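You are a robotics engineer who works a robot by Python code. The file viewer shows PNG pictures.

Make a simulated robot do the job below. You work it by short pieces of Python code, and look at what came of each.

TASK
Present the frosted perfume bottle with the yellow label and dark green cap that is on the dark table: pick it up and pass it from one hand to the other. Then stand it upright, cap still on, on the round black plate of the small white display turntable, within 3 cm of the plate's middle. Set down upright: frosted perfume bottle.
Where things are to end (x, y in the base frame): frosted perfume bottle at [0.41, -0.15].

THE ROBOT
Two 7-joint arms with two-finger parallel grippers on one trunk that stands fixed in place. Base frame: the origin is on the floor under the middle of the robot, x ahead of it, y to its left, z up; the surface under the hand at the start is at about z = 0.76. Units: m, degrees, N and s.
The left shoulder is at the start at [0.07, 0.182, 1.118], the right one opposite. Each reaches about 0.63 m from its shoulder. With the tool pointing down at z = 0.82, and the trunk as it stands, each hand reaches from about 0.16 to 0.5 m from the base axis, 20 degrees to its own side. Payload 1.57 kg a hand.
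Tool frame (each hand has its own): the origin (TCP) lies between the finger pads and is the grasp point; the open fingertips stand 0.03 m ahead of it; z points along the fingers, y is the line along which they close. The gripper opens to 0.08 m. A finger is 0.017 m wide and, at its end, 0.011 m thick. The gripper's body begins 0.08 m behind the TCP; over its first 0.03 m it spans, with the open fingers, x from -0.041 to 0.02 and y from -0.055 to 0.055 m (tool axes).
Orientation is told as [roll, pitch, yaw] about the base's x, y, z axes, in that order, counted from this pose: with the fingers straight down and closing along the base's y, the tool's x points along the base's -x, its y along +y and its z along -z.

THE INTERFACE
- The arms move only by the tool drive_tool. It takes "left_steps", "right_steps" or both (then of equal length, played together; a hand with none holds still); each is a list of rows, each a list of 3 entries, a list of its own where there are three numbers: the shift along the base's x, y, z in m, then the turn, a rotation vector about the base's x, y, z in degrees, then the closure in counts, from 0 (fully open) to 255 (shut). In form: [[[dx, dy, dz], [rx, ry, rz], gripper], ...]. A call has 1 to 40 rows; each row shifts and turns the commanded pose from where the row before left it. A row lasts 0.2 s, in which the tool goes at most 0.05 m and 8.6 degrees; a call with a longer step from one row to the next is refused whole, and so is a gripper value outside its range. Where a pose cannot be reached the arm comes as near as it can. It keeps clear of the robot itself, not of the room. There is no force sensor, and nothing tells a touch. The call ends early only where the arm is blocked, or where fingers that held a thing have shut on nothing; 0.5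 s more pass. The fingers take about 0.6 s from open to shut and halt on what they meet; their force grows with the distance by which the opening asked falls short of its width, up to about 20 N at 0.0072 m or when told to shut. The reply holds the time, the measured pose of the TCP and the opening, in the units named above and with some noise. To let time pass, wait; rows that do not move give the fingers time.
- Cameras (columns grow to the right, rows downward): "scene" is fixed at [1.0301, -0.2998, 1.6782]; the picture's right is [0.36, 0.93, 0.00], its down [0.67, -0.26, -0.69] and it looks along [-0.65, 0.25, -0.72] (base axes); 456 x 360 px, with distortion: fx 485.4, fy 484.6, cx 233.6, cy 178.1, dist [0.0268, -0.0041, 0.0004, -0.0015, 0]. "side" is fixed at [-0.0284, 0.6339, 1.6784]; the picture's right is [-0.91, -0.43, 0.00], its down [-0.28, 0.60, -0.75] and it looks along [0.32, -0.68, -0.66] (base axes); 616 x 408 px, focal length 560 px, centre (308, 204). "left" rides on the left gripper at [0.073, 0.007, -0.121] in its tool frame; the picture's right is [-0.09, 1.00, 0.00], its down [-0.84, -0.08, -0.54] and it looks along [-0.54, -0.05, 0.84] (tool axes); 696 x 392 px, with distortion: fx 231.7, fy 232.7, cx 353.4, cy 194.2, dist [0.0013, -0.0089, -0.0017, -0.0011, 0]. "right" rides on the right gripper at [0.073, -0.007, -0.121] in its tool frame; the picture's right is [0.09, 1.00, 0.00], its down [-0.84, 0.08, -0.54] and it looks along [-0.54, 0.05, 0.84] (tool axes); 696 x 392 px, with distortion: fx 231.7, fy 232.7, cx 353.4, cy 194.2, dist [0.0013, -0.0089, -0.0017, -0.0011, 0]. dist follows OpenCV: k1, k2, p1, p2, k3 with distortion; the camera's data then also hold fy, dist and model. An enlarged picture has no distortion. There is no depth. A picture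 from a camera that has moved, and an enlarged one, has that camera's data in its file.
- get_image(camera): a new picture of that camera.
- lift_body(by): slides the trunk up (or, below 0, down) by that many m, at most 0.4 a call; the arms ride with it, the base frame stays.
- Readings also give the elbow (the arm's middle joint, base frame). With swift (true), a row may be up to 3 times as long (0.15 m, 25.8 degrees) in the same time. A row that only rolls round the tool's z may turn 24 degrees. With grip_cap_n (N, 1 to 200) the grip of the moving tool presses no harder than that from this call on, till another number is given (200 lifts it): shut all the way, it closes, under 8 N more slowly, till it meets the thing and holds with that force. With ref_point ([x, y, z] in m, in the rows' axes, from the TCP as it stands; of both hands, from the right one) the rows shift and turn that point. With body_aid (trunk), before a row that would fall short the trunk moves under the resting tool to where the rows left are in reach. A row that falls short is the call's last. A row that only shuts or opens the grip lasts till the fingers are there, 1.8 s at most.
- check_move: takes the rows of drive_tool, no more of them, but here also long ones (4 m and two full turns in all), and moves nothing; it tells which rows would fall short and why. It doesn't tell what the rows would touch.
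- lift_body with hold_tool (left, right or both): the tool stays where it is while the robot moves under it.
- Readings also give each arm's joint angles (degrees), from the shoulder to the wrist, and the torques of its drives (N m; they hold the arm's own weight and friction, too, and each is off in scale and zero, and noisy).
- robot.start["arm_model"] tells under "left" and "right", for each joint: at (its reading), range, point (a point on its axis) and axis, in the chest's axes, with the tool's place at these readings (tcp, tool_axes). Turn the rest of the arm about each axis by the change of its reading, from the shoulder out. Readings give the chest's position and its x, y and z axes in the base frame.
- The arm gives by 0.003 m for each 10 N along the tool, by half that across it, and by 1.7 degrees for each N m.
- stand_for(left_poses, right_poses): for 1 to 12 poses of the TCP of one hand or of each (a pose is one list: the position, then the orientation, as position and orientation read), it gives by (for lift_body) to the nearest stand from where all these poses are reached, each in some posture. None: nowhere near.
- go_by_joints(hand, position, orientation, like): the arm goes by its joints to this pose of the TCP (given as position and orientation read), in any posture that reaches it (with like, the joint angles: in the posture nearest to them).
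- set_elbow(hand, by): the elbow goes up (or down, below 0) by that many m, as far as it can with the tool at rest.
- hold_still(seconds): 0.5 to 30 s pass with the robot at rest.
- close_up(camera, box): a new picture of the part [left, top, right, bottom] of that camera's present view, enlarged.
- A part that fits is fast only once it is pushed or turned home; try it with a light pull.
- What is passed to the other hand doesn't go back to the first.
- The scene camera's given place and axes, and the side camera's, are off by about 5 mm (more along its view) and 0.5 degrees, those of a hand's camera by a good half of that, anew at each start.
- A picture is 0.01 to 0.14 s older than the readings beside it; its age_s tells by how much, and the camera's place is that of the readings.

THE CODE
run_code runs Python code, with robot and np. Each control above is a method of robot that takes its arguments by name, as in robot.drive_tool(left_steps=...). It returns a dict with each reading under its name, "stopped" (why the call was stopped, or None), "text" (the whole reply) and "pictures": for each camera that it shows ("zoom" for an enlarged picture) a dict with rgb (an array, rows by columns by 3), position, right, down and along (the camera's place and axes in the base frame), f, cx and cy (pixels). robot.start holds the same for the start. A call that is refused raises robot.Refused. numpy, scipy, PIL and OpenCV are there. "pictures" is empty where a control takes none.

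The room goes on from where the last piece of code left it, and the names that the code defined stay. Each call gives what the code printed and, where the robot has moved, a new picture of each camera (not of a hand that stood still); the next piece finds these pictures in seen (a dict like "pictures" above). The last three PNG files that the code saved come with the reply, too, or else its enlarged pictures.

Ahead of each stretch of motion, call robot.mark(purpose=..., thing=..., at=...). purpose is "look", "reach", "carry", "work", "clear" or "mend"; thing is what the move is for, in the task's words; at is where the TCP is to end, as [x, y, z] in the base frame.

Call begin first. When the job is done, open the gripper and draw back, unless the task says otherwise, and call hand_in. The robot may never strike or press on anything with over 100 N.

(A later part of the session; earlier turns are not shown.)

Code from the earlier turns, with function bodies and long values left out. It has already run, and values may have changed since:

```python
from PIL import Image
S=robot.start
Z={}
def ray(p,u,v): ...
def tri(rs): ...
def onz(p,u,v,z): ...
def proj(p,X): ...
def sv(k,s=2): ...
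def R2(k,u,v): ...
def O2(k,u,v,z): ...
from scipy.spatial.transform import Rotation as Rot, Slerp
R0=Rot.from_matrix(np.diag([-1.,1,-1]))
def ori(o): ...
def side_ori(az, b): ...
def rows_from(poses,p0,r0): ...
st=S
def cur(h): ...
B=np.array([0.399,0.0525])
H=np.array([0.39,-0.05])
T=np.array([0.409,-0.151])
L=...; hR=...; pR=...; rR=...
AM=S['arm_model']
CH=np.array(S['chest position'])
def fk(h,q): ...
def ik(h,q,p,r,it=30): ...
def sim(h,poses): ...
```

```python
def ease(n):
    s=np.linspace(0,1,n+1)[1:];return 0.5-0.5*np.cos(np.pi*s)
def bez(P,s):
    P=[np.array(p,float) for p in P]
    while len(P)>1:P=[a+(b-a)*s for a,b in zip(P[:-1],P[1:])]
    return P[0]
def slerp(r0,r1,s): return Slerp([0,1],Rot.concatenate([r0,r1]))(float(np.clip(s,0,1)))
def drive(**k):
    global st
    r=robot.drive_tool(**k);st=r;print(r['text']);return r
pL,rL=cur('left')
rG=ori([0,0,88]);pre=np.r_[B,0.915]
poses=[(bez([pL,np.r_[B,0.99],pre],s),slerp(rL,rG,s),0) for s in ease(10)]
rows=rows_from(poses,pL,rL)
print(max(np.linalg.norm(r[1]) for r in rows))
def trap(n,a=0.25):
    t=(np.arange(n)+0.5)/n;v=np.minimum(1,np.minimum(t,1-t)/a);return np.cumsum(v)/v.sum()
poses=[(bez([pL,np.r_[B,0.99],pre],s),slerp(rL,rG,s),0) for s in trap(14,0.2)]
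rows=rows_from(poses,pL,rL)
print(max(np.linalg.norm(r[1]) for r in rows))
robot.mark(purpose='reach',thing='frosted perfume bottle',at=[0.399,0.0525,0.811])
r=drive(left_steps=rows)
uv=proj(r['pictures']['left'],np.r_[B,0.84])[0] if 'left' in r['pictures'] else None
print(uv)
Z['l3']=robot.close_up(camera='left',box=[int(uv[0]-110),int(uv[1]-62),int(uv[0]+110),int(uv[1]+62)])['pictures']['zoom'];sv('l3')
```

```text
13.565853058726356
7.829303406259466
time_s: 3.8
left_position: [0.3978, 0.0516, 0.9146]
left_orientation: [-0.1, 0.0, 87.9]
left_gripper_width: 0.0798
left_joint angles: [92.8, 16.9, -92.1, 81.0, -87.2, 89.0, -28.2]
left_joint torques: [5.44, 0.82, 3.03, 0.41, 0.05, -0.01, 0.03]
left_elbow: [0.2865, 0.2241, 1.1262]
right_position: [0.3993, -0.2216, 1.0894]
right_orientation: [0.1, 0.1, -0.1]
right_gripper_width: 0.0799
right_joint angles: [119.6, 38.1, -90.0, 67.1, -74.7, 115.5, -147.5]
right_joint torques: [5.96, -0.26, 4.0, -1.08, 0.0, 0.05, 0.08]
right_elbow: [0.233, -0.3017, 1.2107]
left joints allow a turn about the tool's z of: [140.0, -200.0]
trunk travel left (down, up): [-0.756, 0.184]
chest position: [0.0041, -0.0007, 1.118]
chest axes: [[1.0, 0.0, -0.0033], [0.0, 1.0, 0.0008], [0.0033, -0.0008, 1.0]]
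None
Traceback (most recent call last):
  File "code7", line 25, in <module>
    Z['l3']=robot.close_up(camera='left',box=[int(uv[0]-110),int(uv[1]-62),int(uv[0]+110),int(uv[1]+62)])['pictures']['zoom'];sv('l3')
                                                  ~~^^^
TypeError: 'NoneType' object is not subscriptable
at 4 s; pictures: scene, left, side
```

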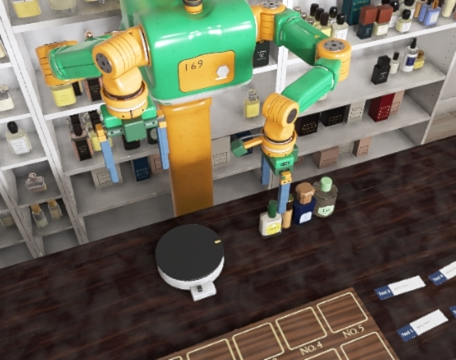

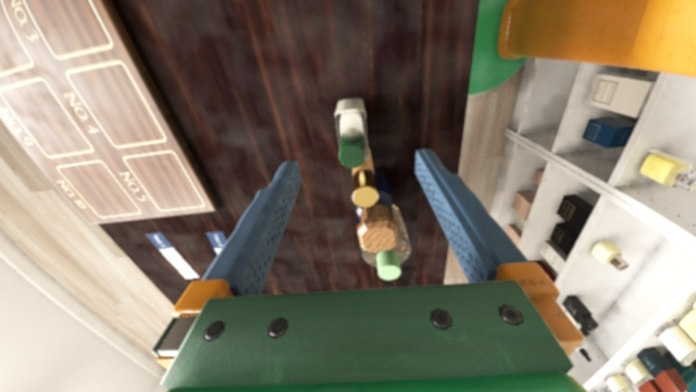

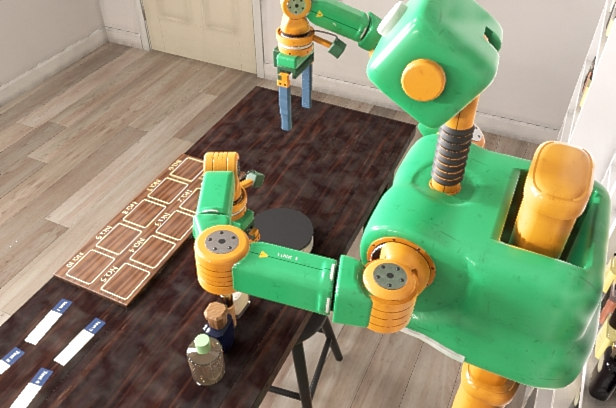

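```python
from PIL import ImageDraw
Z['l3']=robot.close_up(camera='left',box=[265,85,445,187])['pictures']['zoom']
def bottle_lines(c,zb,yaw,R=None):
    Rz=Rot.from_euler('z',yaw,degrees=True) if R is None else R
    o=np.r_[c,zb];Ls=[]
    cs=[(-.0135,-.0237),(.0135,-.0237),(.0135,.0237),(-.0135,.0237),(-.0135,-.0237)]
    for z in (0,0.061): Ls.append(Rz.apply([[a,b,z] for a,b in cs])+o)
    t=np.linspace(0,2*np.pi,30)
    Ls.append(Rz.apply(np.c_[.011*np.cos(t),.011*np.sin(t),t*0+.104])+o)
    return Ls
def over(k,Ls,s=2):
    im=Image.fromarray(Z[k]['rgb']);im=im.resize((im.width*s,im.height*s),Image.LANCZOS);d=ImageDraw.Draw(im)
    for Lx in Ls: d.line([tuple(p) for p in proj(Z[k],Lx)*s],fill=(255,0,0),width=1)
    im.save(f'z_{k}.png')
def finger_lines(h):
    p,r=cur(h);w=st[h+'_gripper_width']/2
    return [(r*R0).apply([[.0085,s*w,-.03],[.0085,s*w,.03],[-.0085,s*w,.03],[-.0085,s*w,-.03]])+p for s in (-1,1)]
over('l3',bottle_lines(B,0.759,-2)+finger_lines('left'))
```

```text
at 4 s; pictures: z_l3.png
```

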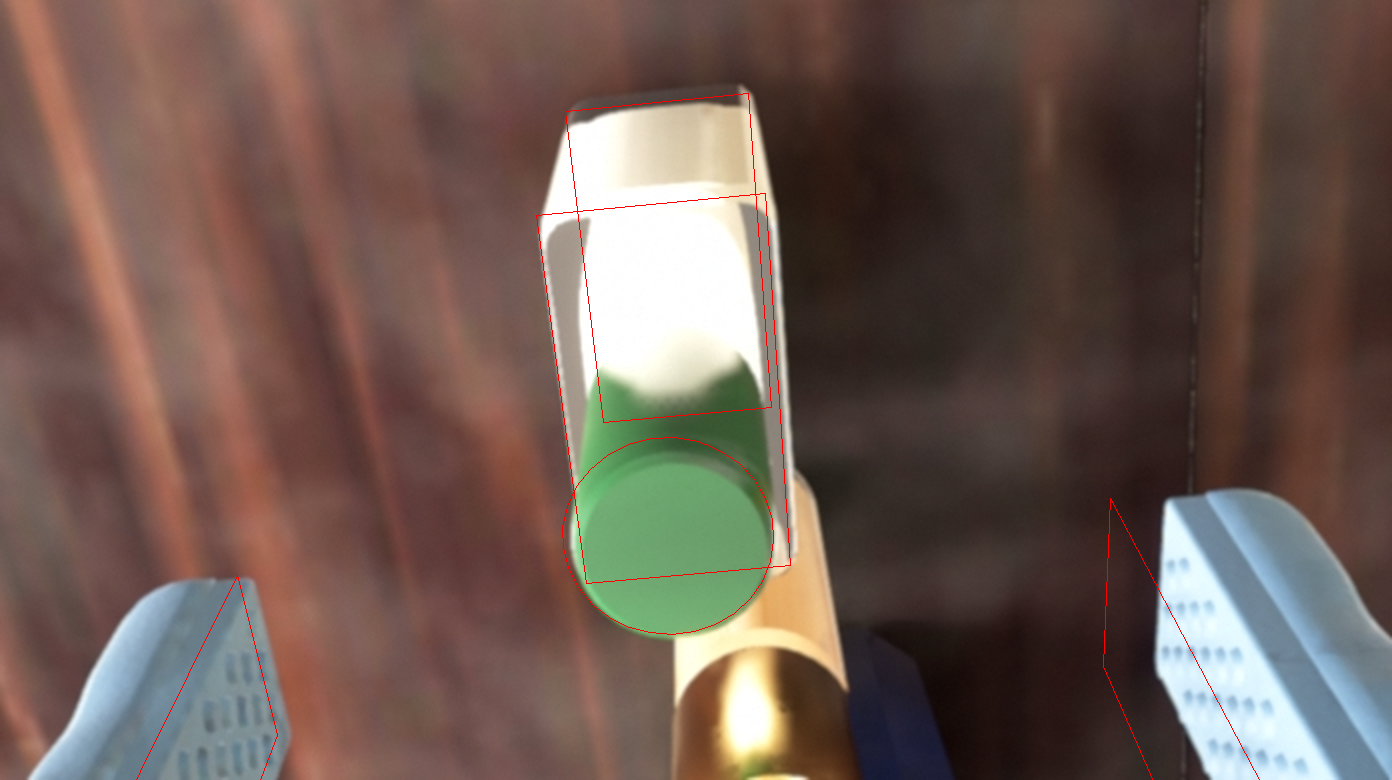

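```python
Z['r3']=robot.close_up(camera='right',box=[460,70,640,172])['pictures']['zoom']
over('r3',bottle_lines(B,0.759,-2)+finger_lines('left'))
Z['s3']=robot.close_up(camera='scene',box=[225,150,335,240])['pictures']['zoom']
over('s3',bottle_lines(B,0.759,-2)+finger_lines('left'))
```

```text
at 4 s; pictures: z_r3.png, z_s3.png
```

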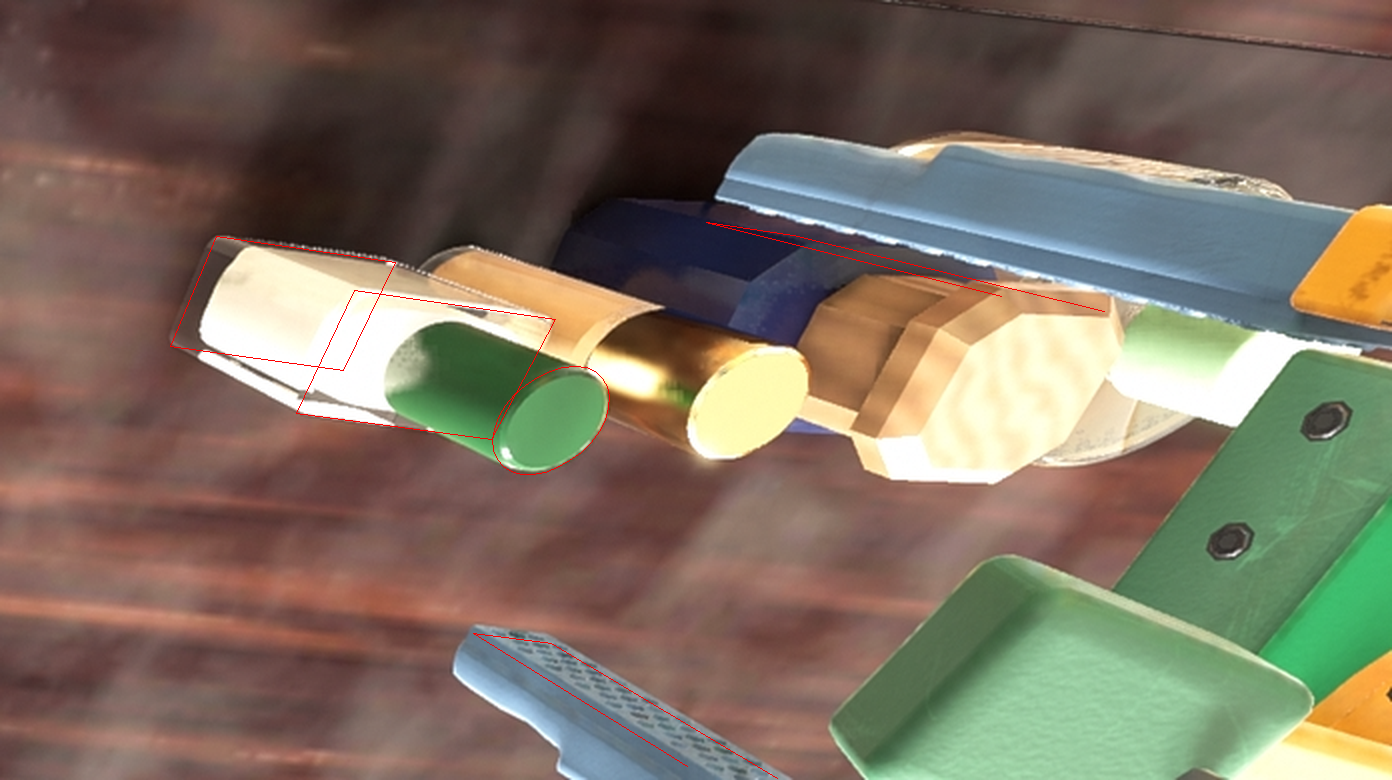

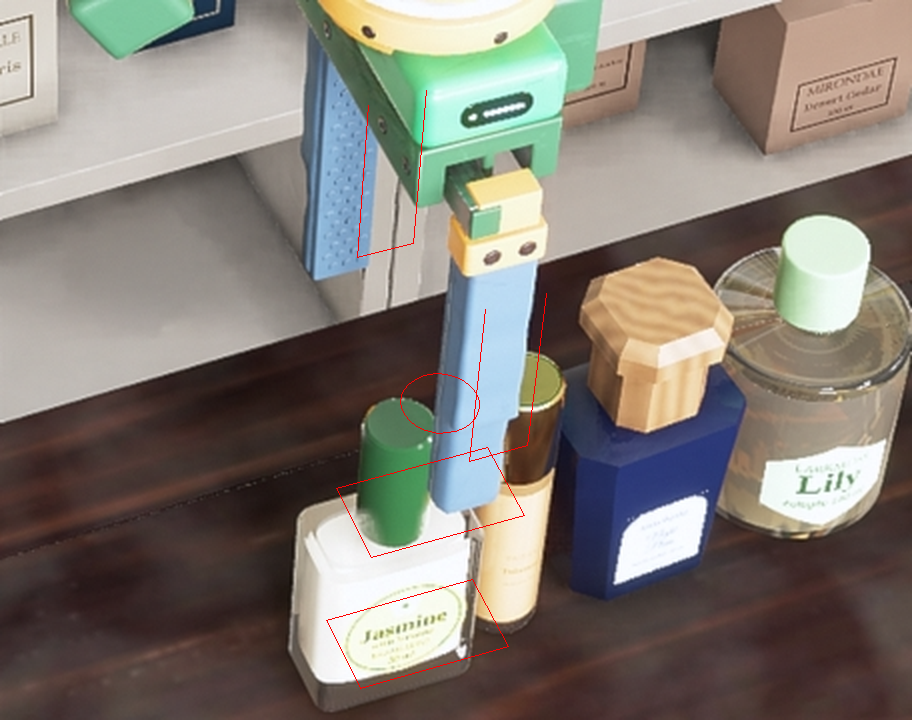

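```python
pL,rL=cur('left')
G=np.array([0.4015,0.0522,0.810])
poses=[(bez([pL,np.r_[G[:2],0.87],G],s),rL,0) for s in ease(7)]+[(G,rL,255)]
robot.mark(purpose='reach',thing='frosted perfume bottle',at=G.tolist())
r=drive(left_steps=rows_from(poses,pL,rL))
Z['l4']=robot.close_up(camera='left',box=[230,130,480,300])['pictures']['zoom'];sv('l4')
Z['r4']=robot.close_up(camera='right',box=[460,70,600,150])['pictures']['zoom']
over('r4',bottle_lines(B,0.759,-2)+finger_lines('left'))
Z['s4']=robot.close_up(camera='scene',box=[225,150,335,240])['pictures']['zoom'];sv('s4')
```

```text
time_s: 6.3
left_position: [0.4024, 0.0539, 0.81]
left_orientation: [0.2, -0.1, 87.9]
left_gripper_width: 0.0263
left_joint angles: [79.1, 13.4, -98.9, 71.8, -96.8, 75.9, -32.1]
left_joint torques: [4.32, 0.21, 2.21, 1.13, 0.03, -0.1, 0.05]
left_elbow: [0.284, 0.2127, 1.073]
right_position: [0.3983, -0.2212, 1.0911]
right_orientation: [0.1, 0.0, -0.1]
right_gripper_width: 0.0799
right_joint angles: [119.6, 38.1, -90.0, 67.1, -74.7, 115.4, -147.5]
right_joint torques: [5.61, -0.3, 4.03, -1.26, -0.05, -0.01, 0.06]
right_elbow: [0.233, -0.3017, 1.2107]
left joints allow a turn about the tool's z of: [140.0, -210.0]
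trunk travel left (down, up): [-0.756, 0.184]
chest position: [0.0037, -0.0006, 1.1181]
chest axes: [[1.0, 0.0, -0.0029], [0.0, 1.0, 0.0007], [0.0029, -0.0007, 1.0]]
at 6 s; pictures: scene, left, side, z_l4.png, z_r4.png, z_s4.png
```

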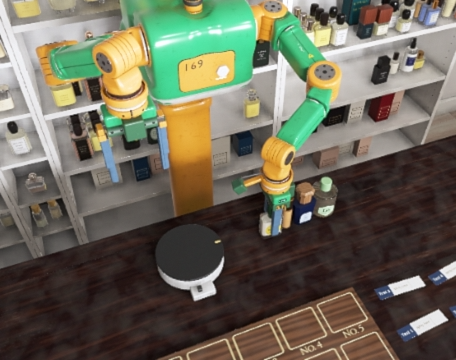

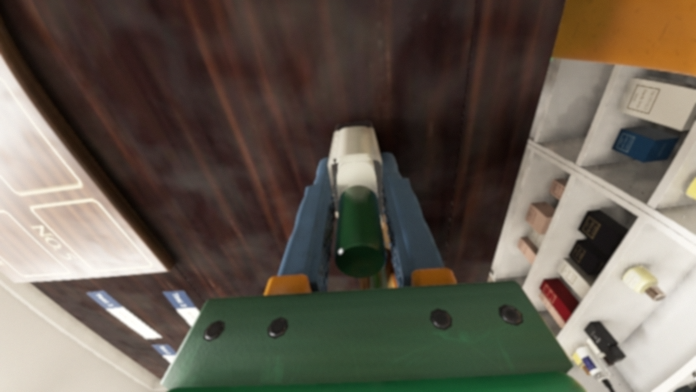

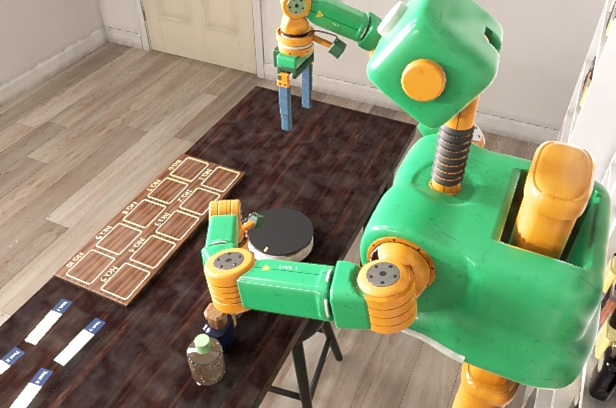

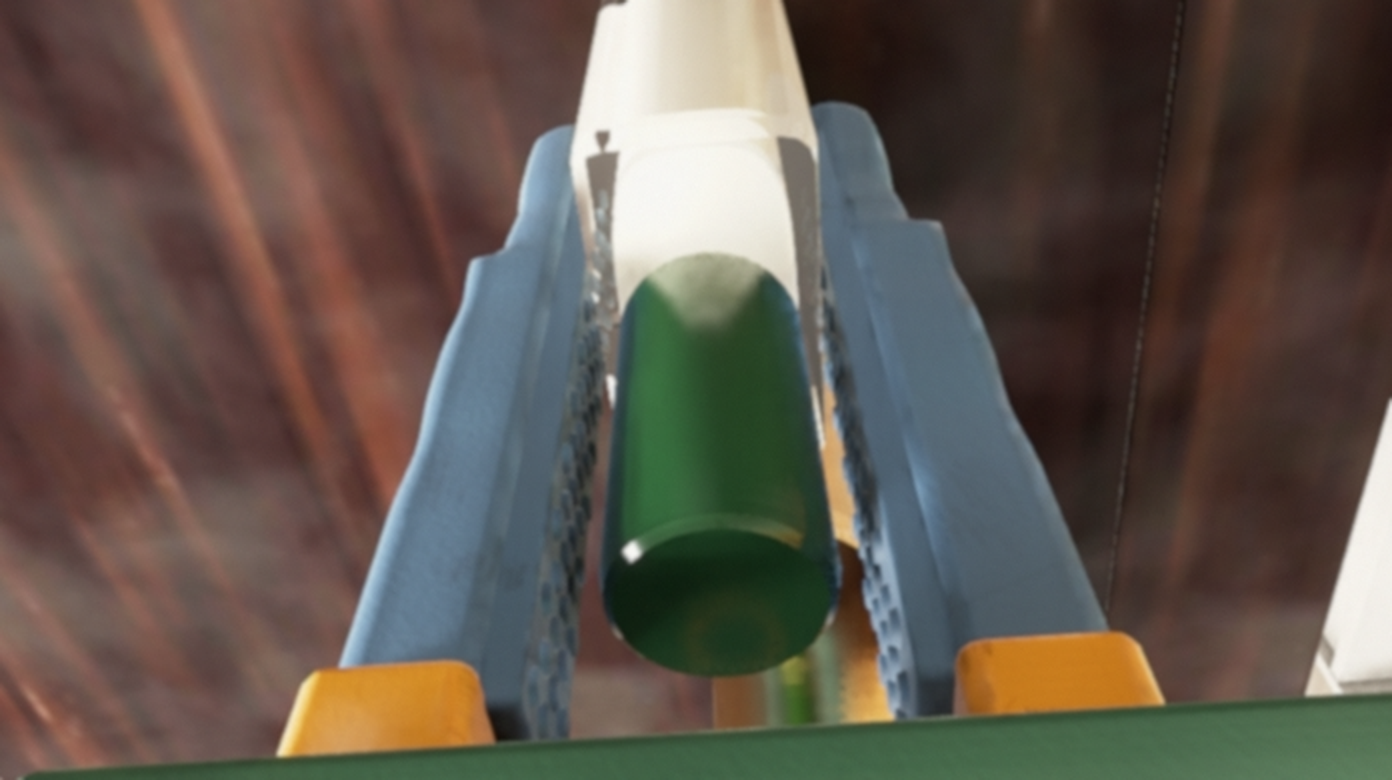

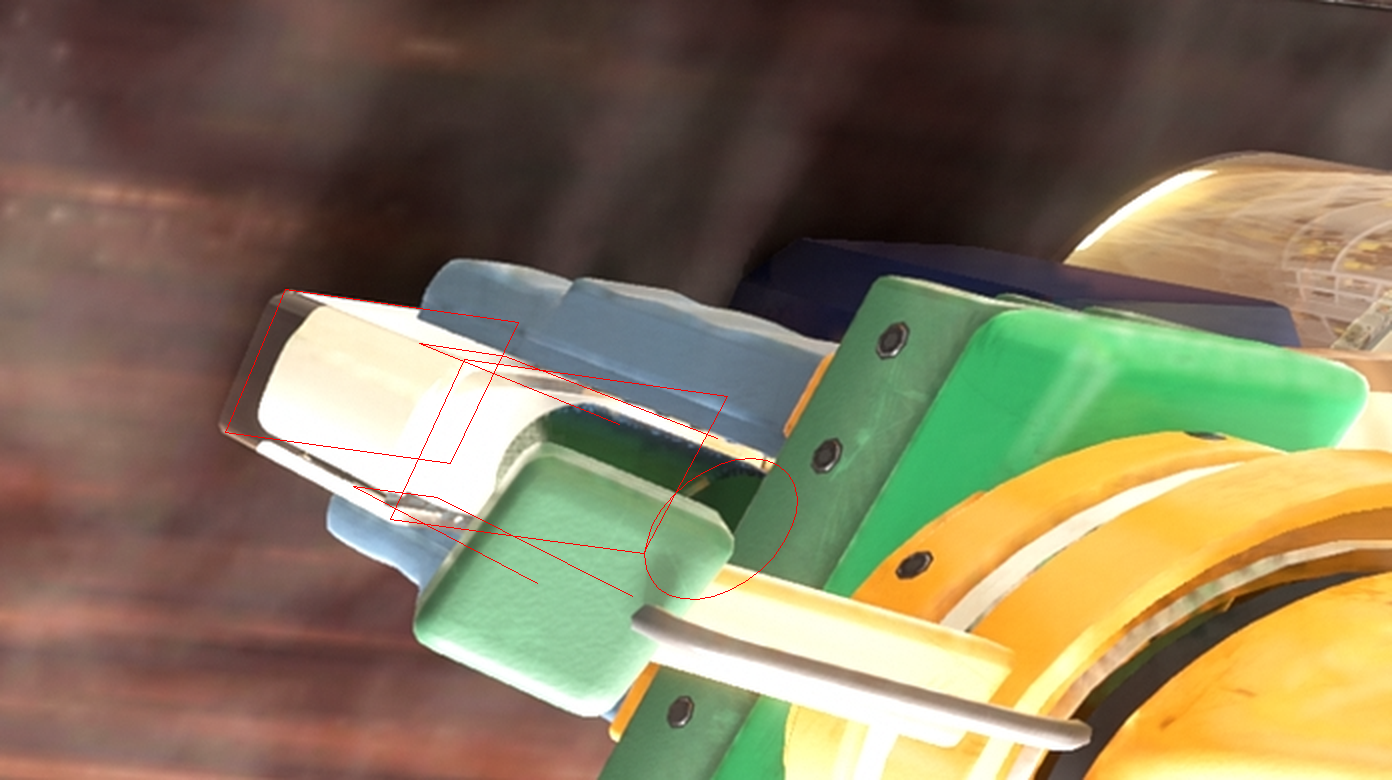

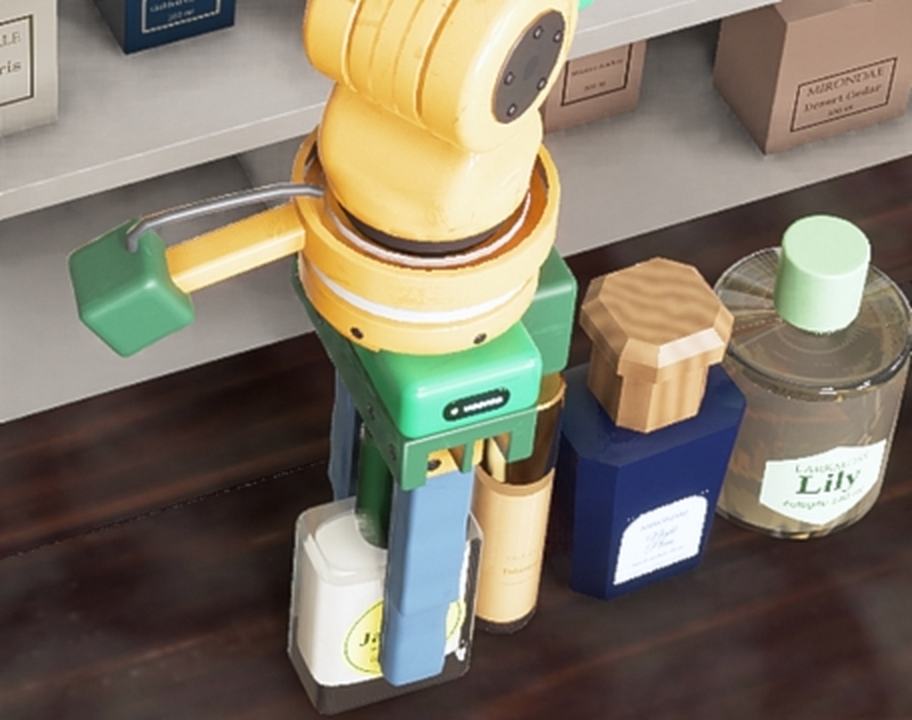

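```python
from scipy.spatial import cKDTree
def boxpts(lo,hi,d=0.005):
    return np.stack(np.meshgrid(*[np.linspace(a,b,max(2,int((b-a)/d)+1)) for a,b in zip(lo,hi)]),-1).reshape(-1,3)
def hand_pts(p,r,w,h):
    cy=0.007 if h=='left' else -0.007
    P=[boxpts([-.0085,w/2,-.08],[.0085,w/2+.016,.03]),boxpts([-.0085,-w/2-.016,-.08],[.0085,-w/2,.03]),boxpts([-.041,-.055,-.12],[.02,.055,-.078]),boxpts([-.04,-.04,-.24],[.04,.04,-.12],0.01),boxpts([.058,cy-.016,-.152],[.1,cy+.016,-.11])]
    return (r*R0).apply(np.vstack(P))+p
def gap(Lp,Rp,wl,wr): return cKDTree(hand_pts(*Lp[:2],wl,'left')).query(hand_pts(*Rp[:2],wr,'right'))[0].min()
pL,rL=cur('left');pR,rR=cur('right')
HL=np.array([0.39,-0.035,0.92]);rH=ori([0,0,160])
rr=side_ori(70,78);zt=(rr*R0).as_matrix()[:,2]
hR=HL+[0,0,-0.021]+(rH*R0).apply([0.0015,0,0])
preR=hR-0.085*zt
n=19
Lp=[(bez([pL,pL+[0,-0.008,0.09],HL],s),slerp(rL,rH,(s-0.2)/0.8),255) for s in trap(n,0.2)]
Rp=[(bez([pR,preR-0.08*zt+[0,0,0.02],preR],s),slerp(rR,rr,s),0) for s in trap(n,0.2)]
lr,rrw=rows_from(Lp,pL,rL),rows_from(Rp,pR,rR)
print(max(np.linalg.norm(r[1]) for r in lr),max(np.linalg.norm(r[1]) for r in rrw))
print([round(gap(a,b,0.027,0.08),3) for a,b in zip(Lp,Rp)])
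print('at handover',gap((HL,rH),(hR,rr),0.027,0.08),gap((HL,rH),(hR,rr),0.027,0.047),gap((HL,rH),(hR,rr),0.06,0.047))
print(robot.check_move(left_steps=lr,right_steps=rrw)['text'])
```

```text
5.925183299019696 8.344769527494815
[np.float64(0.152), np.float64(0.143), np.float64(0.13), np.float64(0.112), np.float64(0.096), np.float64(0.081), np.float64(0.071), np.float64(0.064), np.float64(0.06), np.float64(0.059), np.float64(0.064), np.float64(0.073), np.float64(0.077), np.float64(0.072), np.float64(0.066), np.float64(0.054), np.float64(0.046), np.float64(0.039), np.float64(0.038)]
at handover 0.0300058681103547 0.013513035227364701 0.013501794243041692
every row is in reach
at 6 s; pictures: scene, side
```

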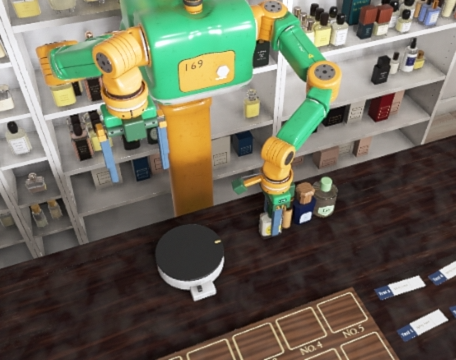

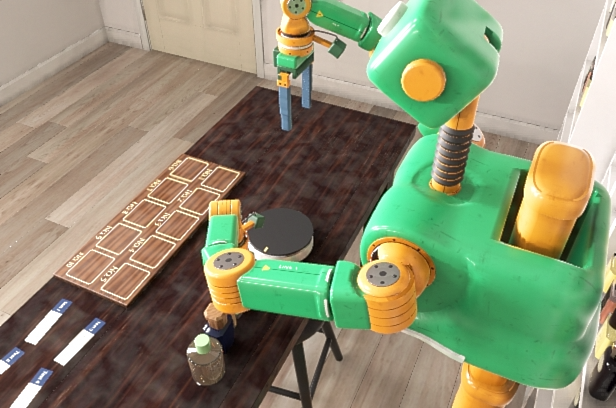

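```python
robot.mark(purpose='carry',thing='frosted perfume bottle',at=HL.tolist())
r=drive(left_steps=lr,right_steps=rrw)
pL,rL=cur('left')
Z['r5']=robot.close_up(camera='right',box=[200,100,500,270])['pictures']['zoom']
over('r5',bottle_lines(pL[:2],pL[2]-0.051,70)+finger_lines('left')+finger_lines('right'))
Z['s5']=robot.close_up(camera='scene',box=[150,90,340,240])['pictures']['zoom'];sv('s5')
Z['l5']=robot.close_up(camera='left',box=[230,100,480,300])['pictures']['zoom'];over('l5',bottle_lines(pL[:2],pL[2]-0.051,70)+finger_lines('left')+finger_lines('right'))
```

```text
time_s: 11.1
left_position: [0.3889, -0.0363, 0.9189]
left_orientation: [-0.4, 0.3, 160.1]
left_gripper_width: 0.0197
left_joint angles: [92.6, -4.9, -90.7, 62.2, -87.8, 90.3, 47.2]
left_joint torques: [5.24, 0.24, 2.58, 0.56, -0.02, -0.01, -0.01]
left_elbow: [0.2862, 0.1398, 1.1288]
right_position: [0.3616, -0.1119, 0.9165]
right_orientation: [-0.2, 77.8, -110.3]
right_gripper_width: 0.0799
right_joint angles: [58.0, 73.8, -94.3, 103.8, 4.4, 36.8, -126.8]
right_joint torques: [3.41, 2.15, 4.76, 1.02, 0.42, 0.35, 0.02]
right_elbow: [0.1401, -0.3866, 1.0745]
left joints allow a turn about the tool's z of: [210.0, -120.0]
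right joints allow a turn about the tool's z of: [320.0, -100.0]
trunk travel left (down, up): [-0.756, 0.184]
chest position: [0.0035, -0.0018, 1.1186]
chest axes: [[1.0, 0.0, -0.0029], [0.0, 1.0, 0.0016], [0.0029, -0.0016, 1.0]]
at 11 s; pictures: scene, right, left, side, z_r5.png, z_s5.png, z_l5.png
```

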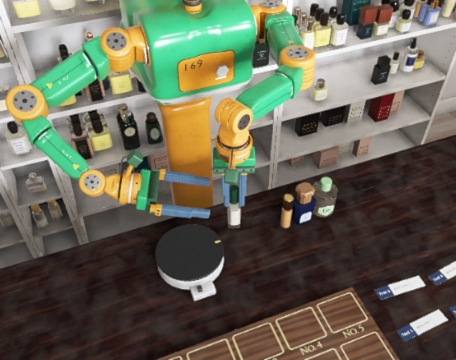

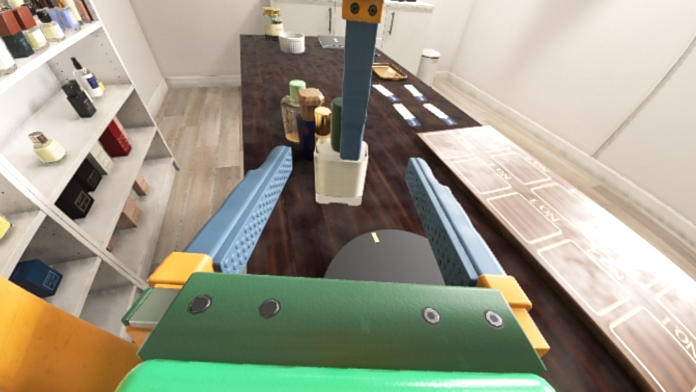

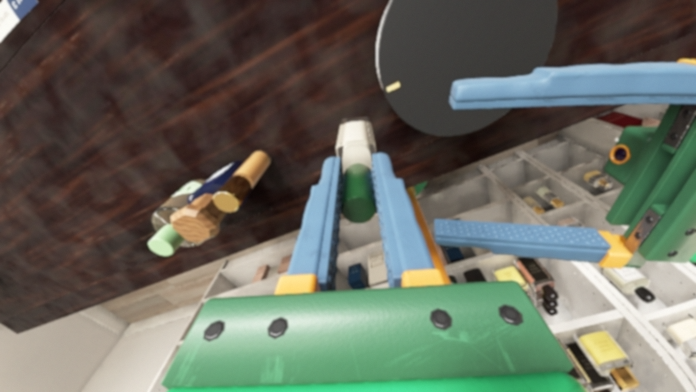

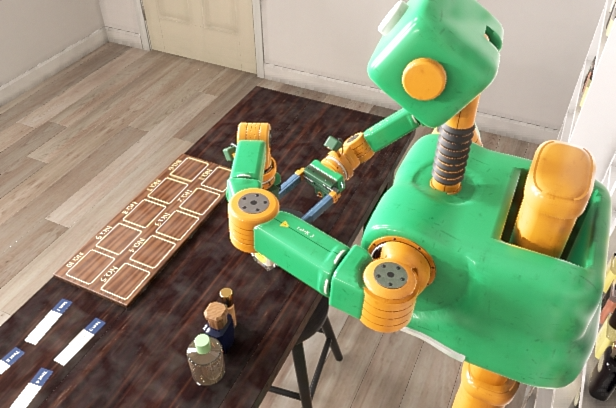

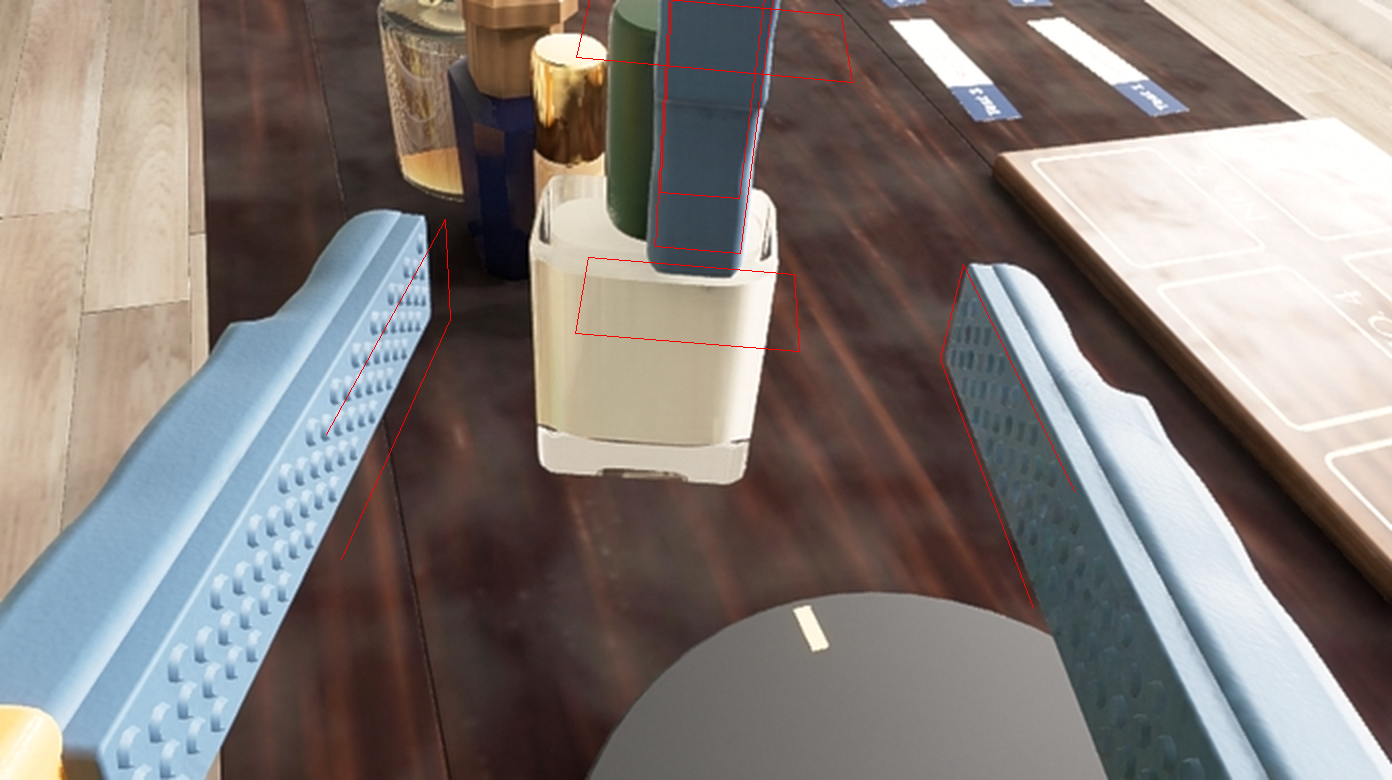

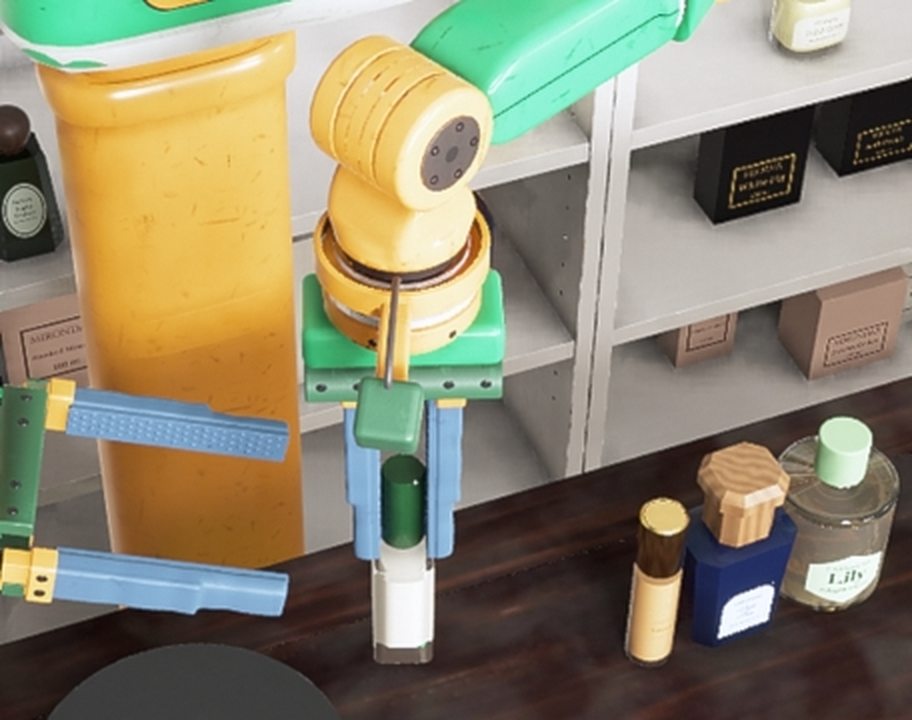

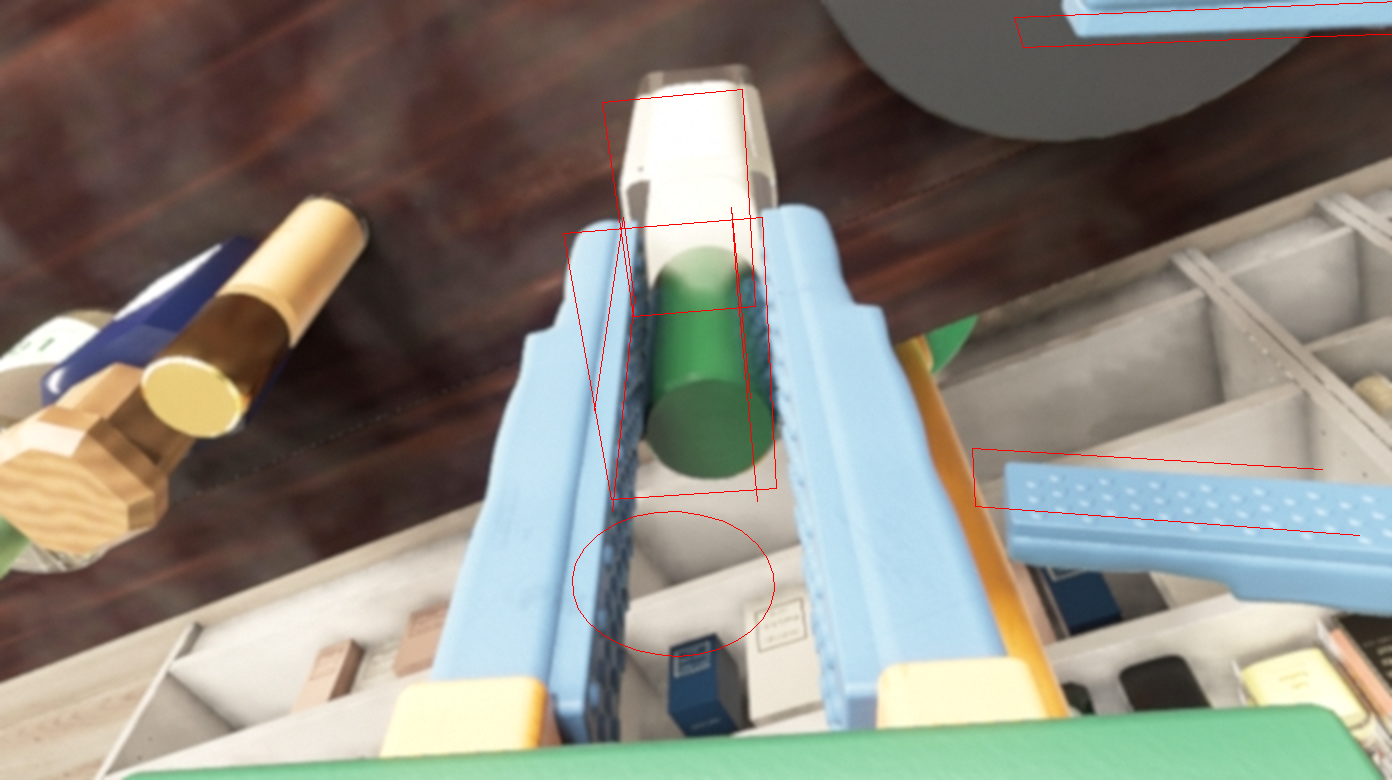

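```python
from scipy.optimize import least_squares
q=robot.close_up(camera='right',box=[200,100,500,270]);Z['r6']=q['pictures']['zoom'];print(q['text'])
Z['r7']=robot.close_up(camera='right',box=[235,88,455,212])['pictures']['zoom']
# near broad face corners in r5 (2x px): top-left, top-right, bottom-right, bottom-left
obs=np.array([(531,252),(776,272),(745,486),(538,470)])/2
def face(x):
    Rb=Rot.from_euler('z',70,degrees=True)*Rot.from_euler('x',x[2],degrees=True)
    o=np.r_[pL[:2],x[1]]+Rot.from_euler('z',70,degrees=True).apply([0,x[0],0])
    return o,Rb
def res(x):
    o,Rb=face(x);return (proj(Z['r5'],Rb.apply([[-.0125,.023,.06],[-.0125,-.023,.06],[-.0125,-.023,0],[-.0125,.023,0]])+o)-obs).ravel()
f=least_squares(res,[0.008,0.83,0]);print(f.x,f.fun);o,Rb=face(f.x);print(o)
sv('r6');over('r7',bottle_lines(o[:2],o[2],0,Rb)+finger_lines('left'))
```

```text
2.29 times; it has an f, cx and cy of its own
[ 0.008   0.8261 -0.3038] [ 3.5848  2.4812 -3.6934  1.659  -3.626  -4.4388  3.7453 -3.214 ]
[ 0.3814 -0.0336  0.8261]
at 11 s; pictures: z_r6.png, z_r7.png
```

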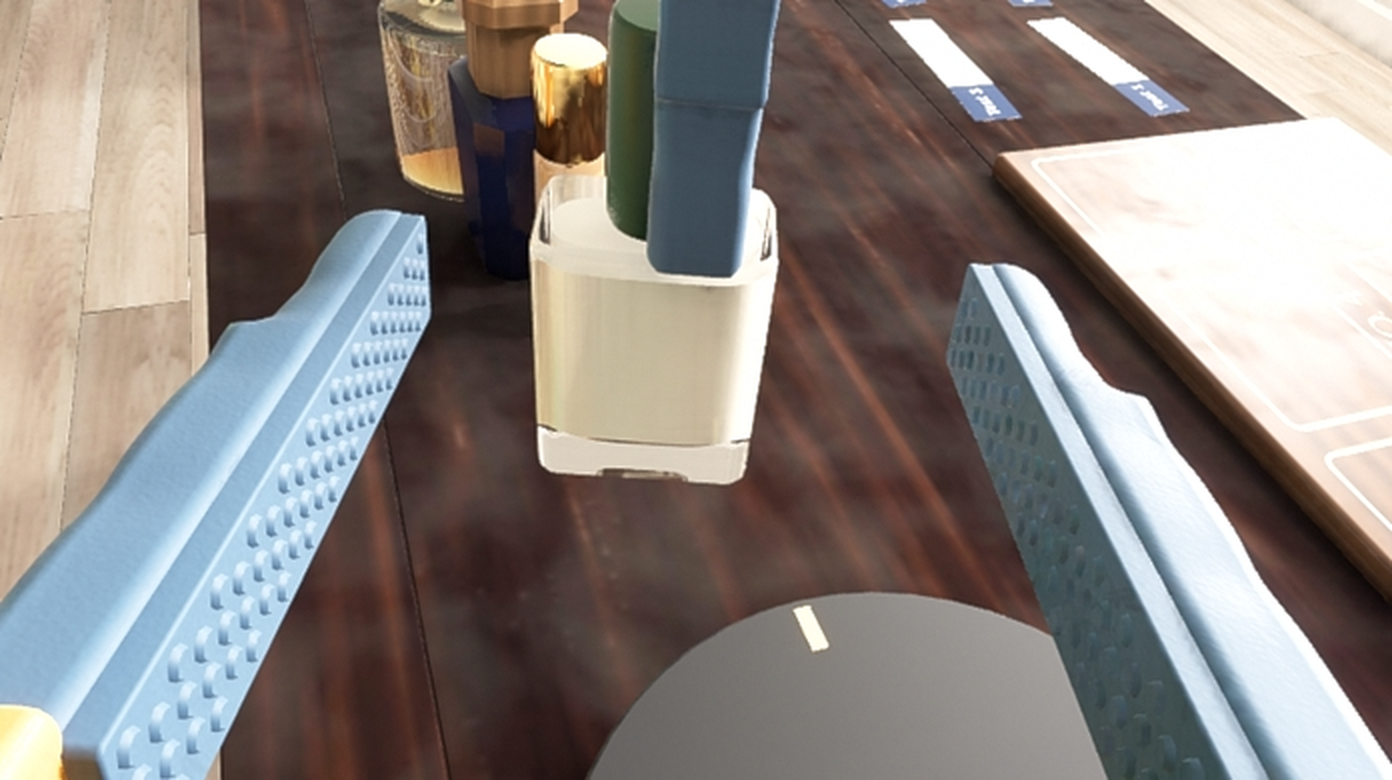

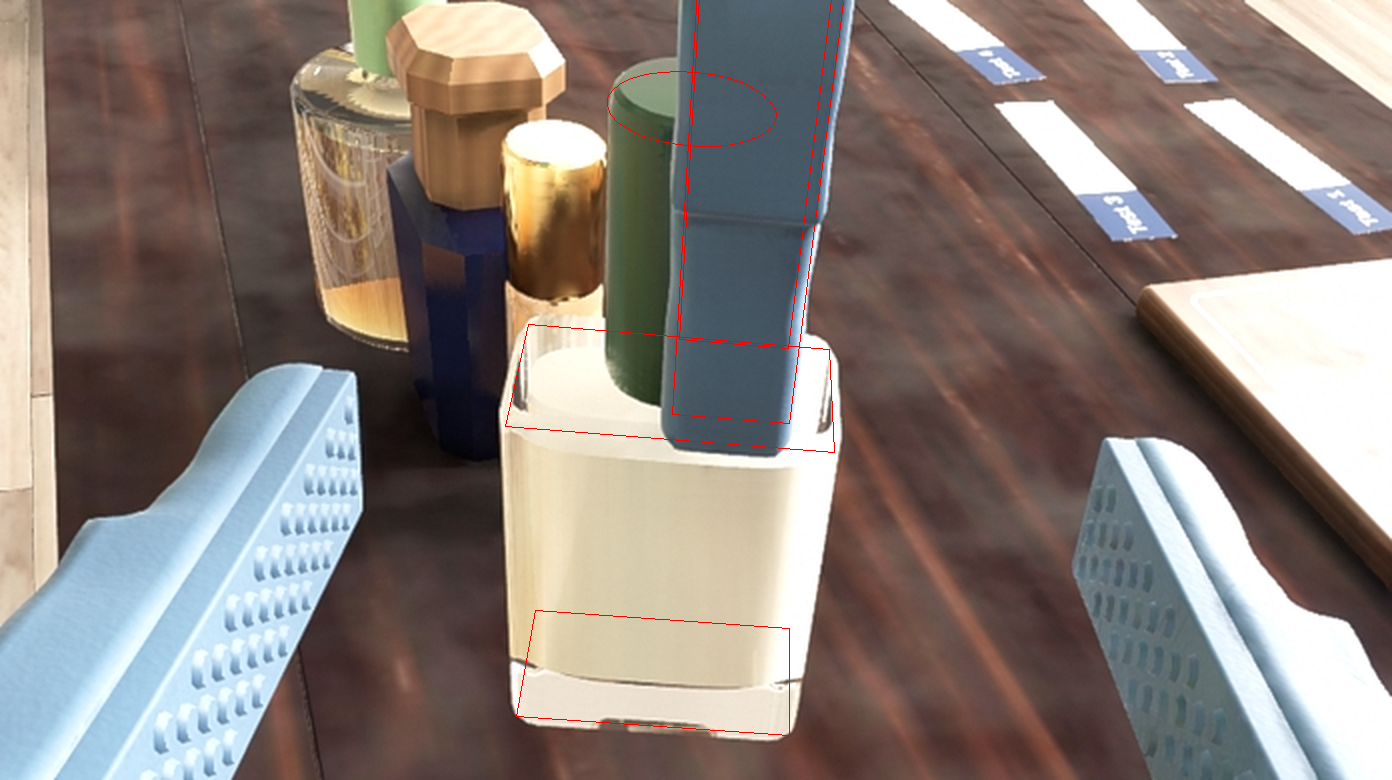

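```python
pR,rR=cur('right')
hR=np.array([0.3827,-0.0340,0.858])
poses=[(bez([pR,hR-0.065*zt,hR],s),slerp(rR,rr,s),0) for s in ease(8)]+[(hR,rr,255)]
print([round(float(gap((pL,rL),b,0.02,0.08)),3) for b in poses])
robot.mark(purpose='reach',thing='frosted perfume bottle',at=hR.tolist())
r=drive(right_steps=rows_from(poses,pR,rR));stA=r
Z['r8']=robot.close_up(camera='right',box=[220,110,480,256])['pictures']['zoom'];sv('r8')
Z['s8']=robot.close_up(camera='scene',box=[180,160,290,245])['pictures']['zoom'];sv('s8')
Z['l8']=robot.close_up(camera='left',box=[230,100,480,300])['pictures']['zoom'];sv('l8')
```

```text
[0.038, 0.035, 0.029, 0.027, 0.028, 0.029, 0.03, 0.03, 0.03]
time_s: 14.1
left_position: [0.3888, -0.0367, 0.9192]
left_orientation: [-0.3, 0.4, 160.1]
left_gripper_width: 0.02
left_joint angles: [92.6, -4.9, -90.7, 62.4, -87.9, 90.2, 47.4]
left_joint torques: [5.36, 1.24, 2.38, 0.0, -0.22, 0.18, 0.04]
left_elbow: [0.2862, 0.1398, 1.1288]
right_position: [0.3832, -0.0345, 0.858]
right_orientation: [-0.3, 78.1, -110.3]
right_gripper_width: 0.048
right_joint angles: [49.4, 51.5, -92.1, 91.4, 11.4, 27.7, -139.0]
right_joint torques: [5.03, 1.07, 4.75, 1.15, 0.21, 0.61, -0.04]
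right_elbow: [0.1867, -0.3389, 1.0179]
right joints allow a turn about the tool's z of: [340.0, -80.0]
trunk travel left (down, up): [-0.756, 0.184]
chest position: [0.0037, -0.0014, 1.1188]
chest axes: [[1.0, 0.0, -0.0031], [0.0, 1.0, 0.0013], [0.0031, -0.0013, 1.0]]
at 14 s; pictures: scene, right, side, z_r8.png, z_s8.png, z_l8.png
```

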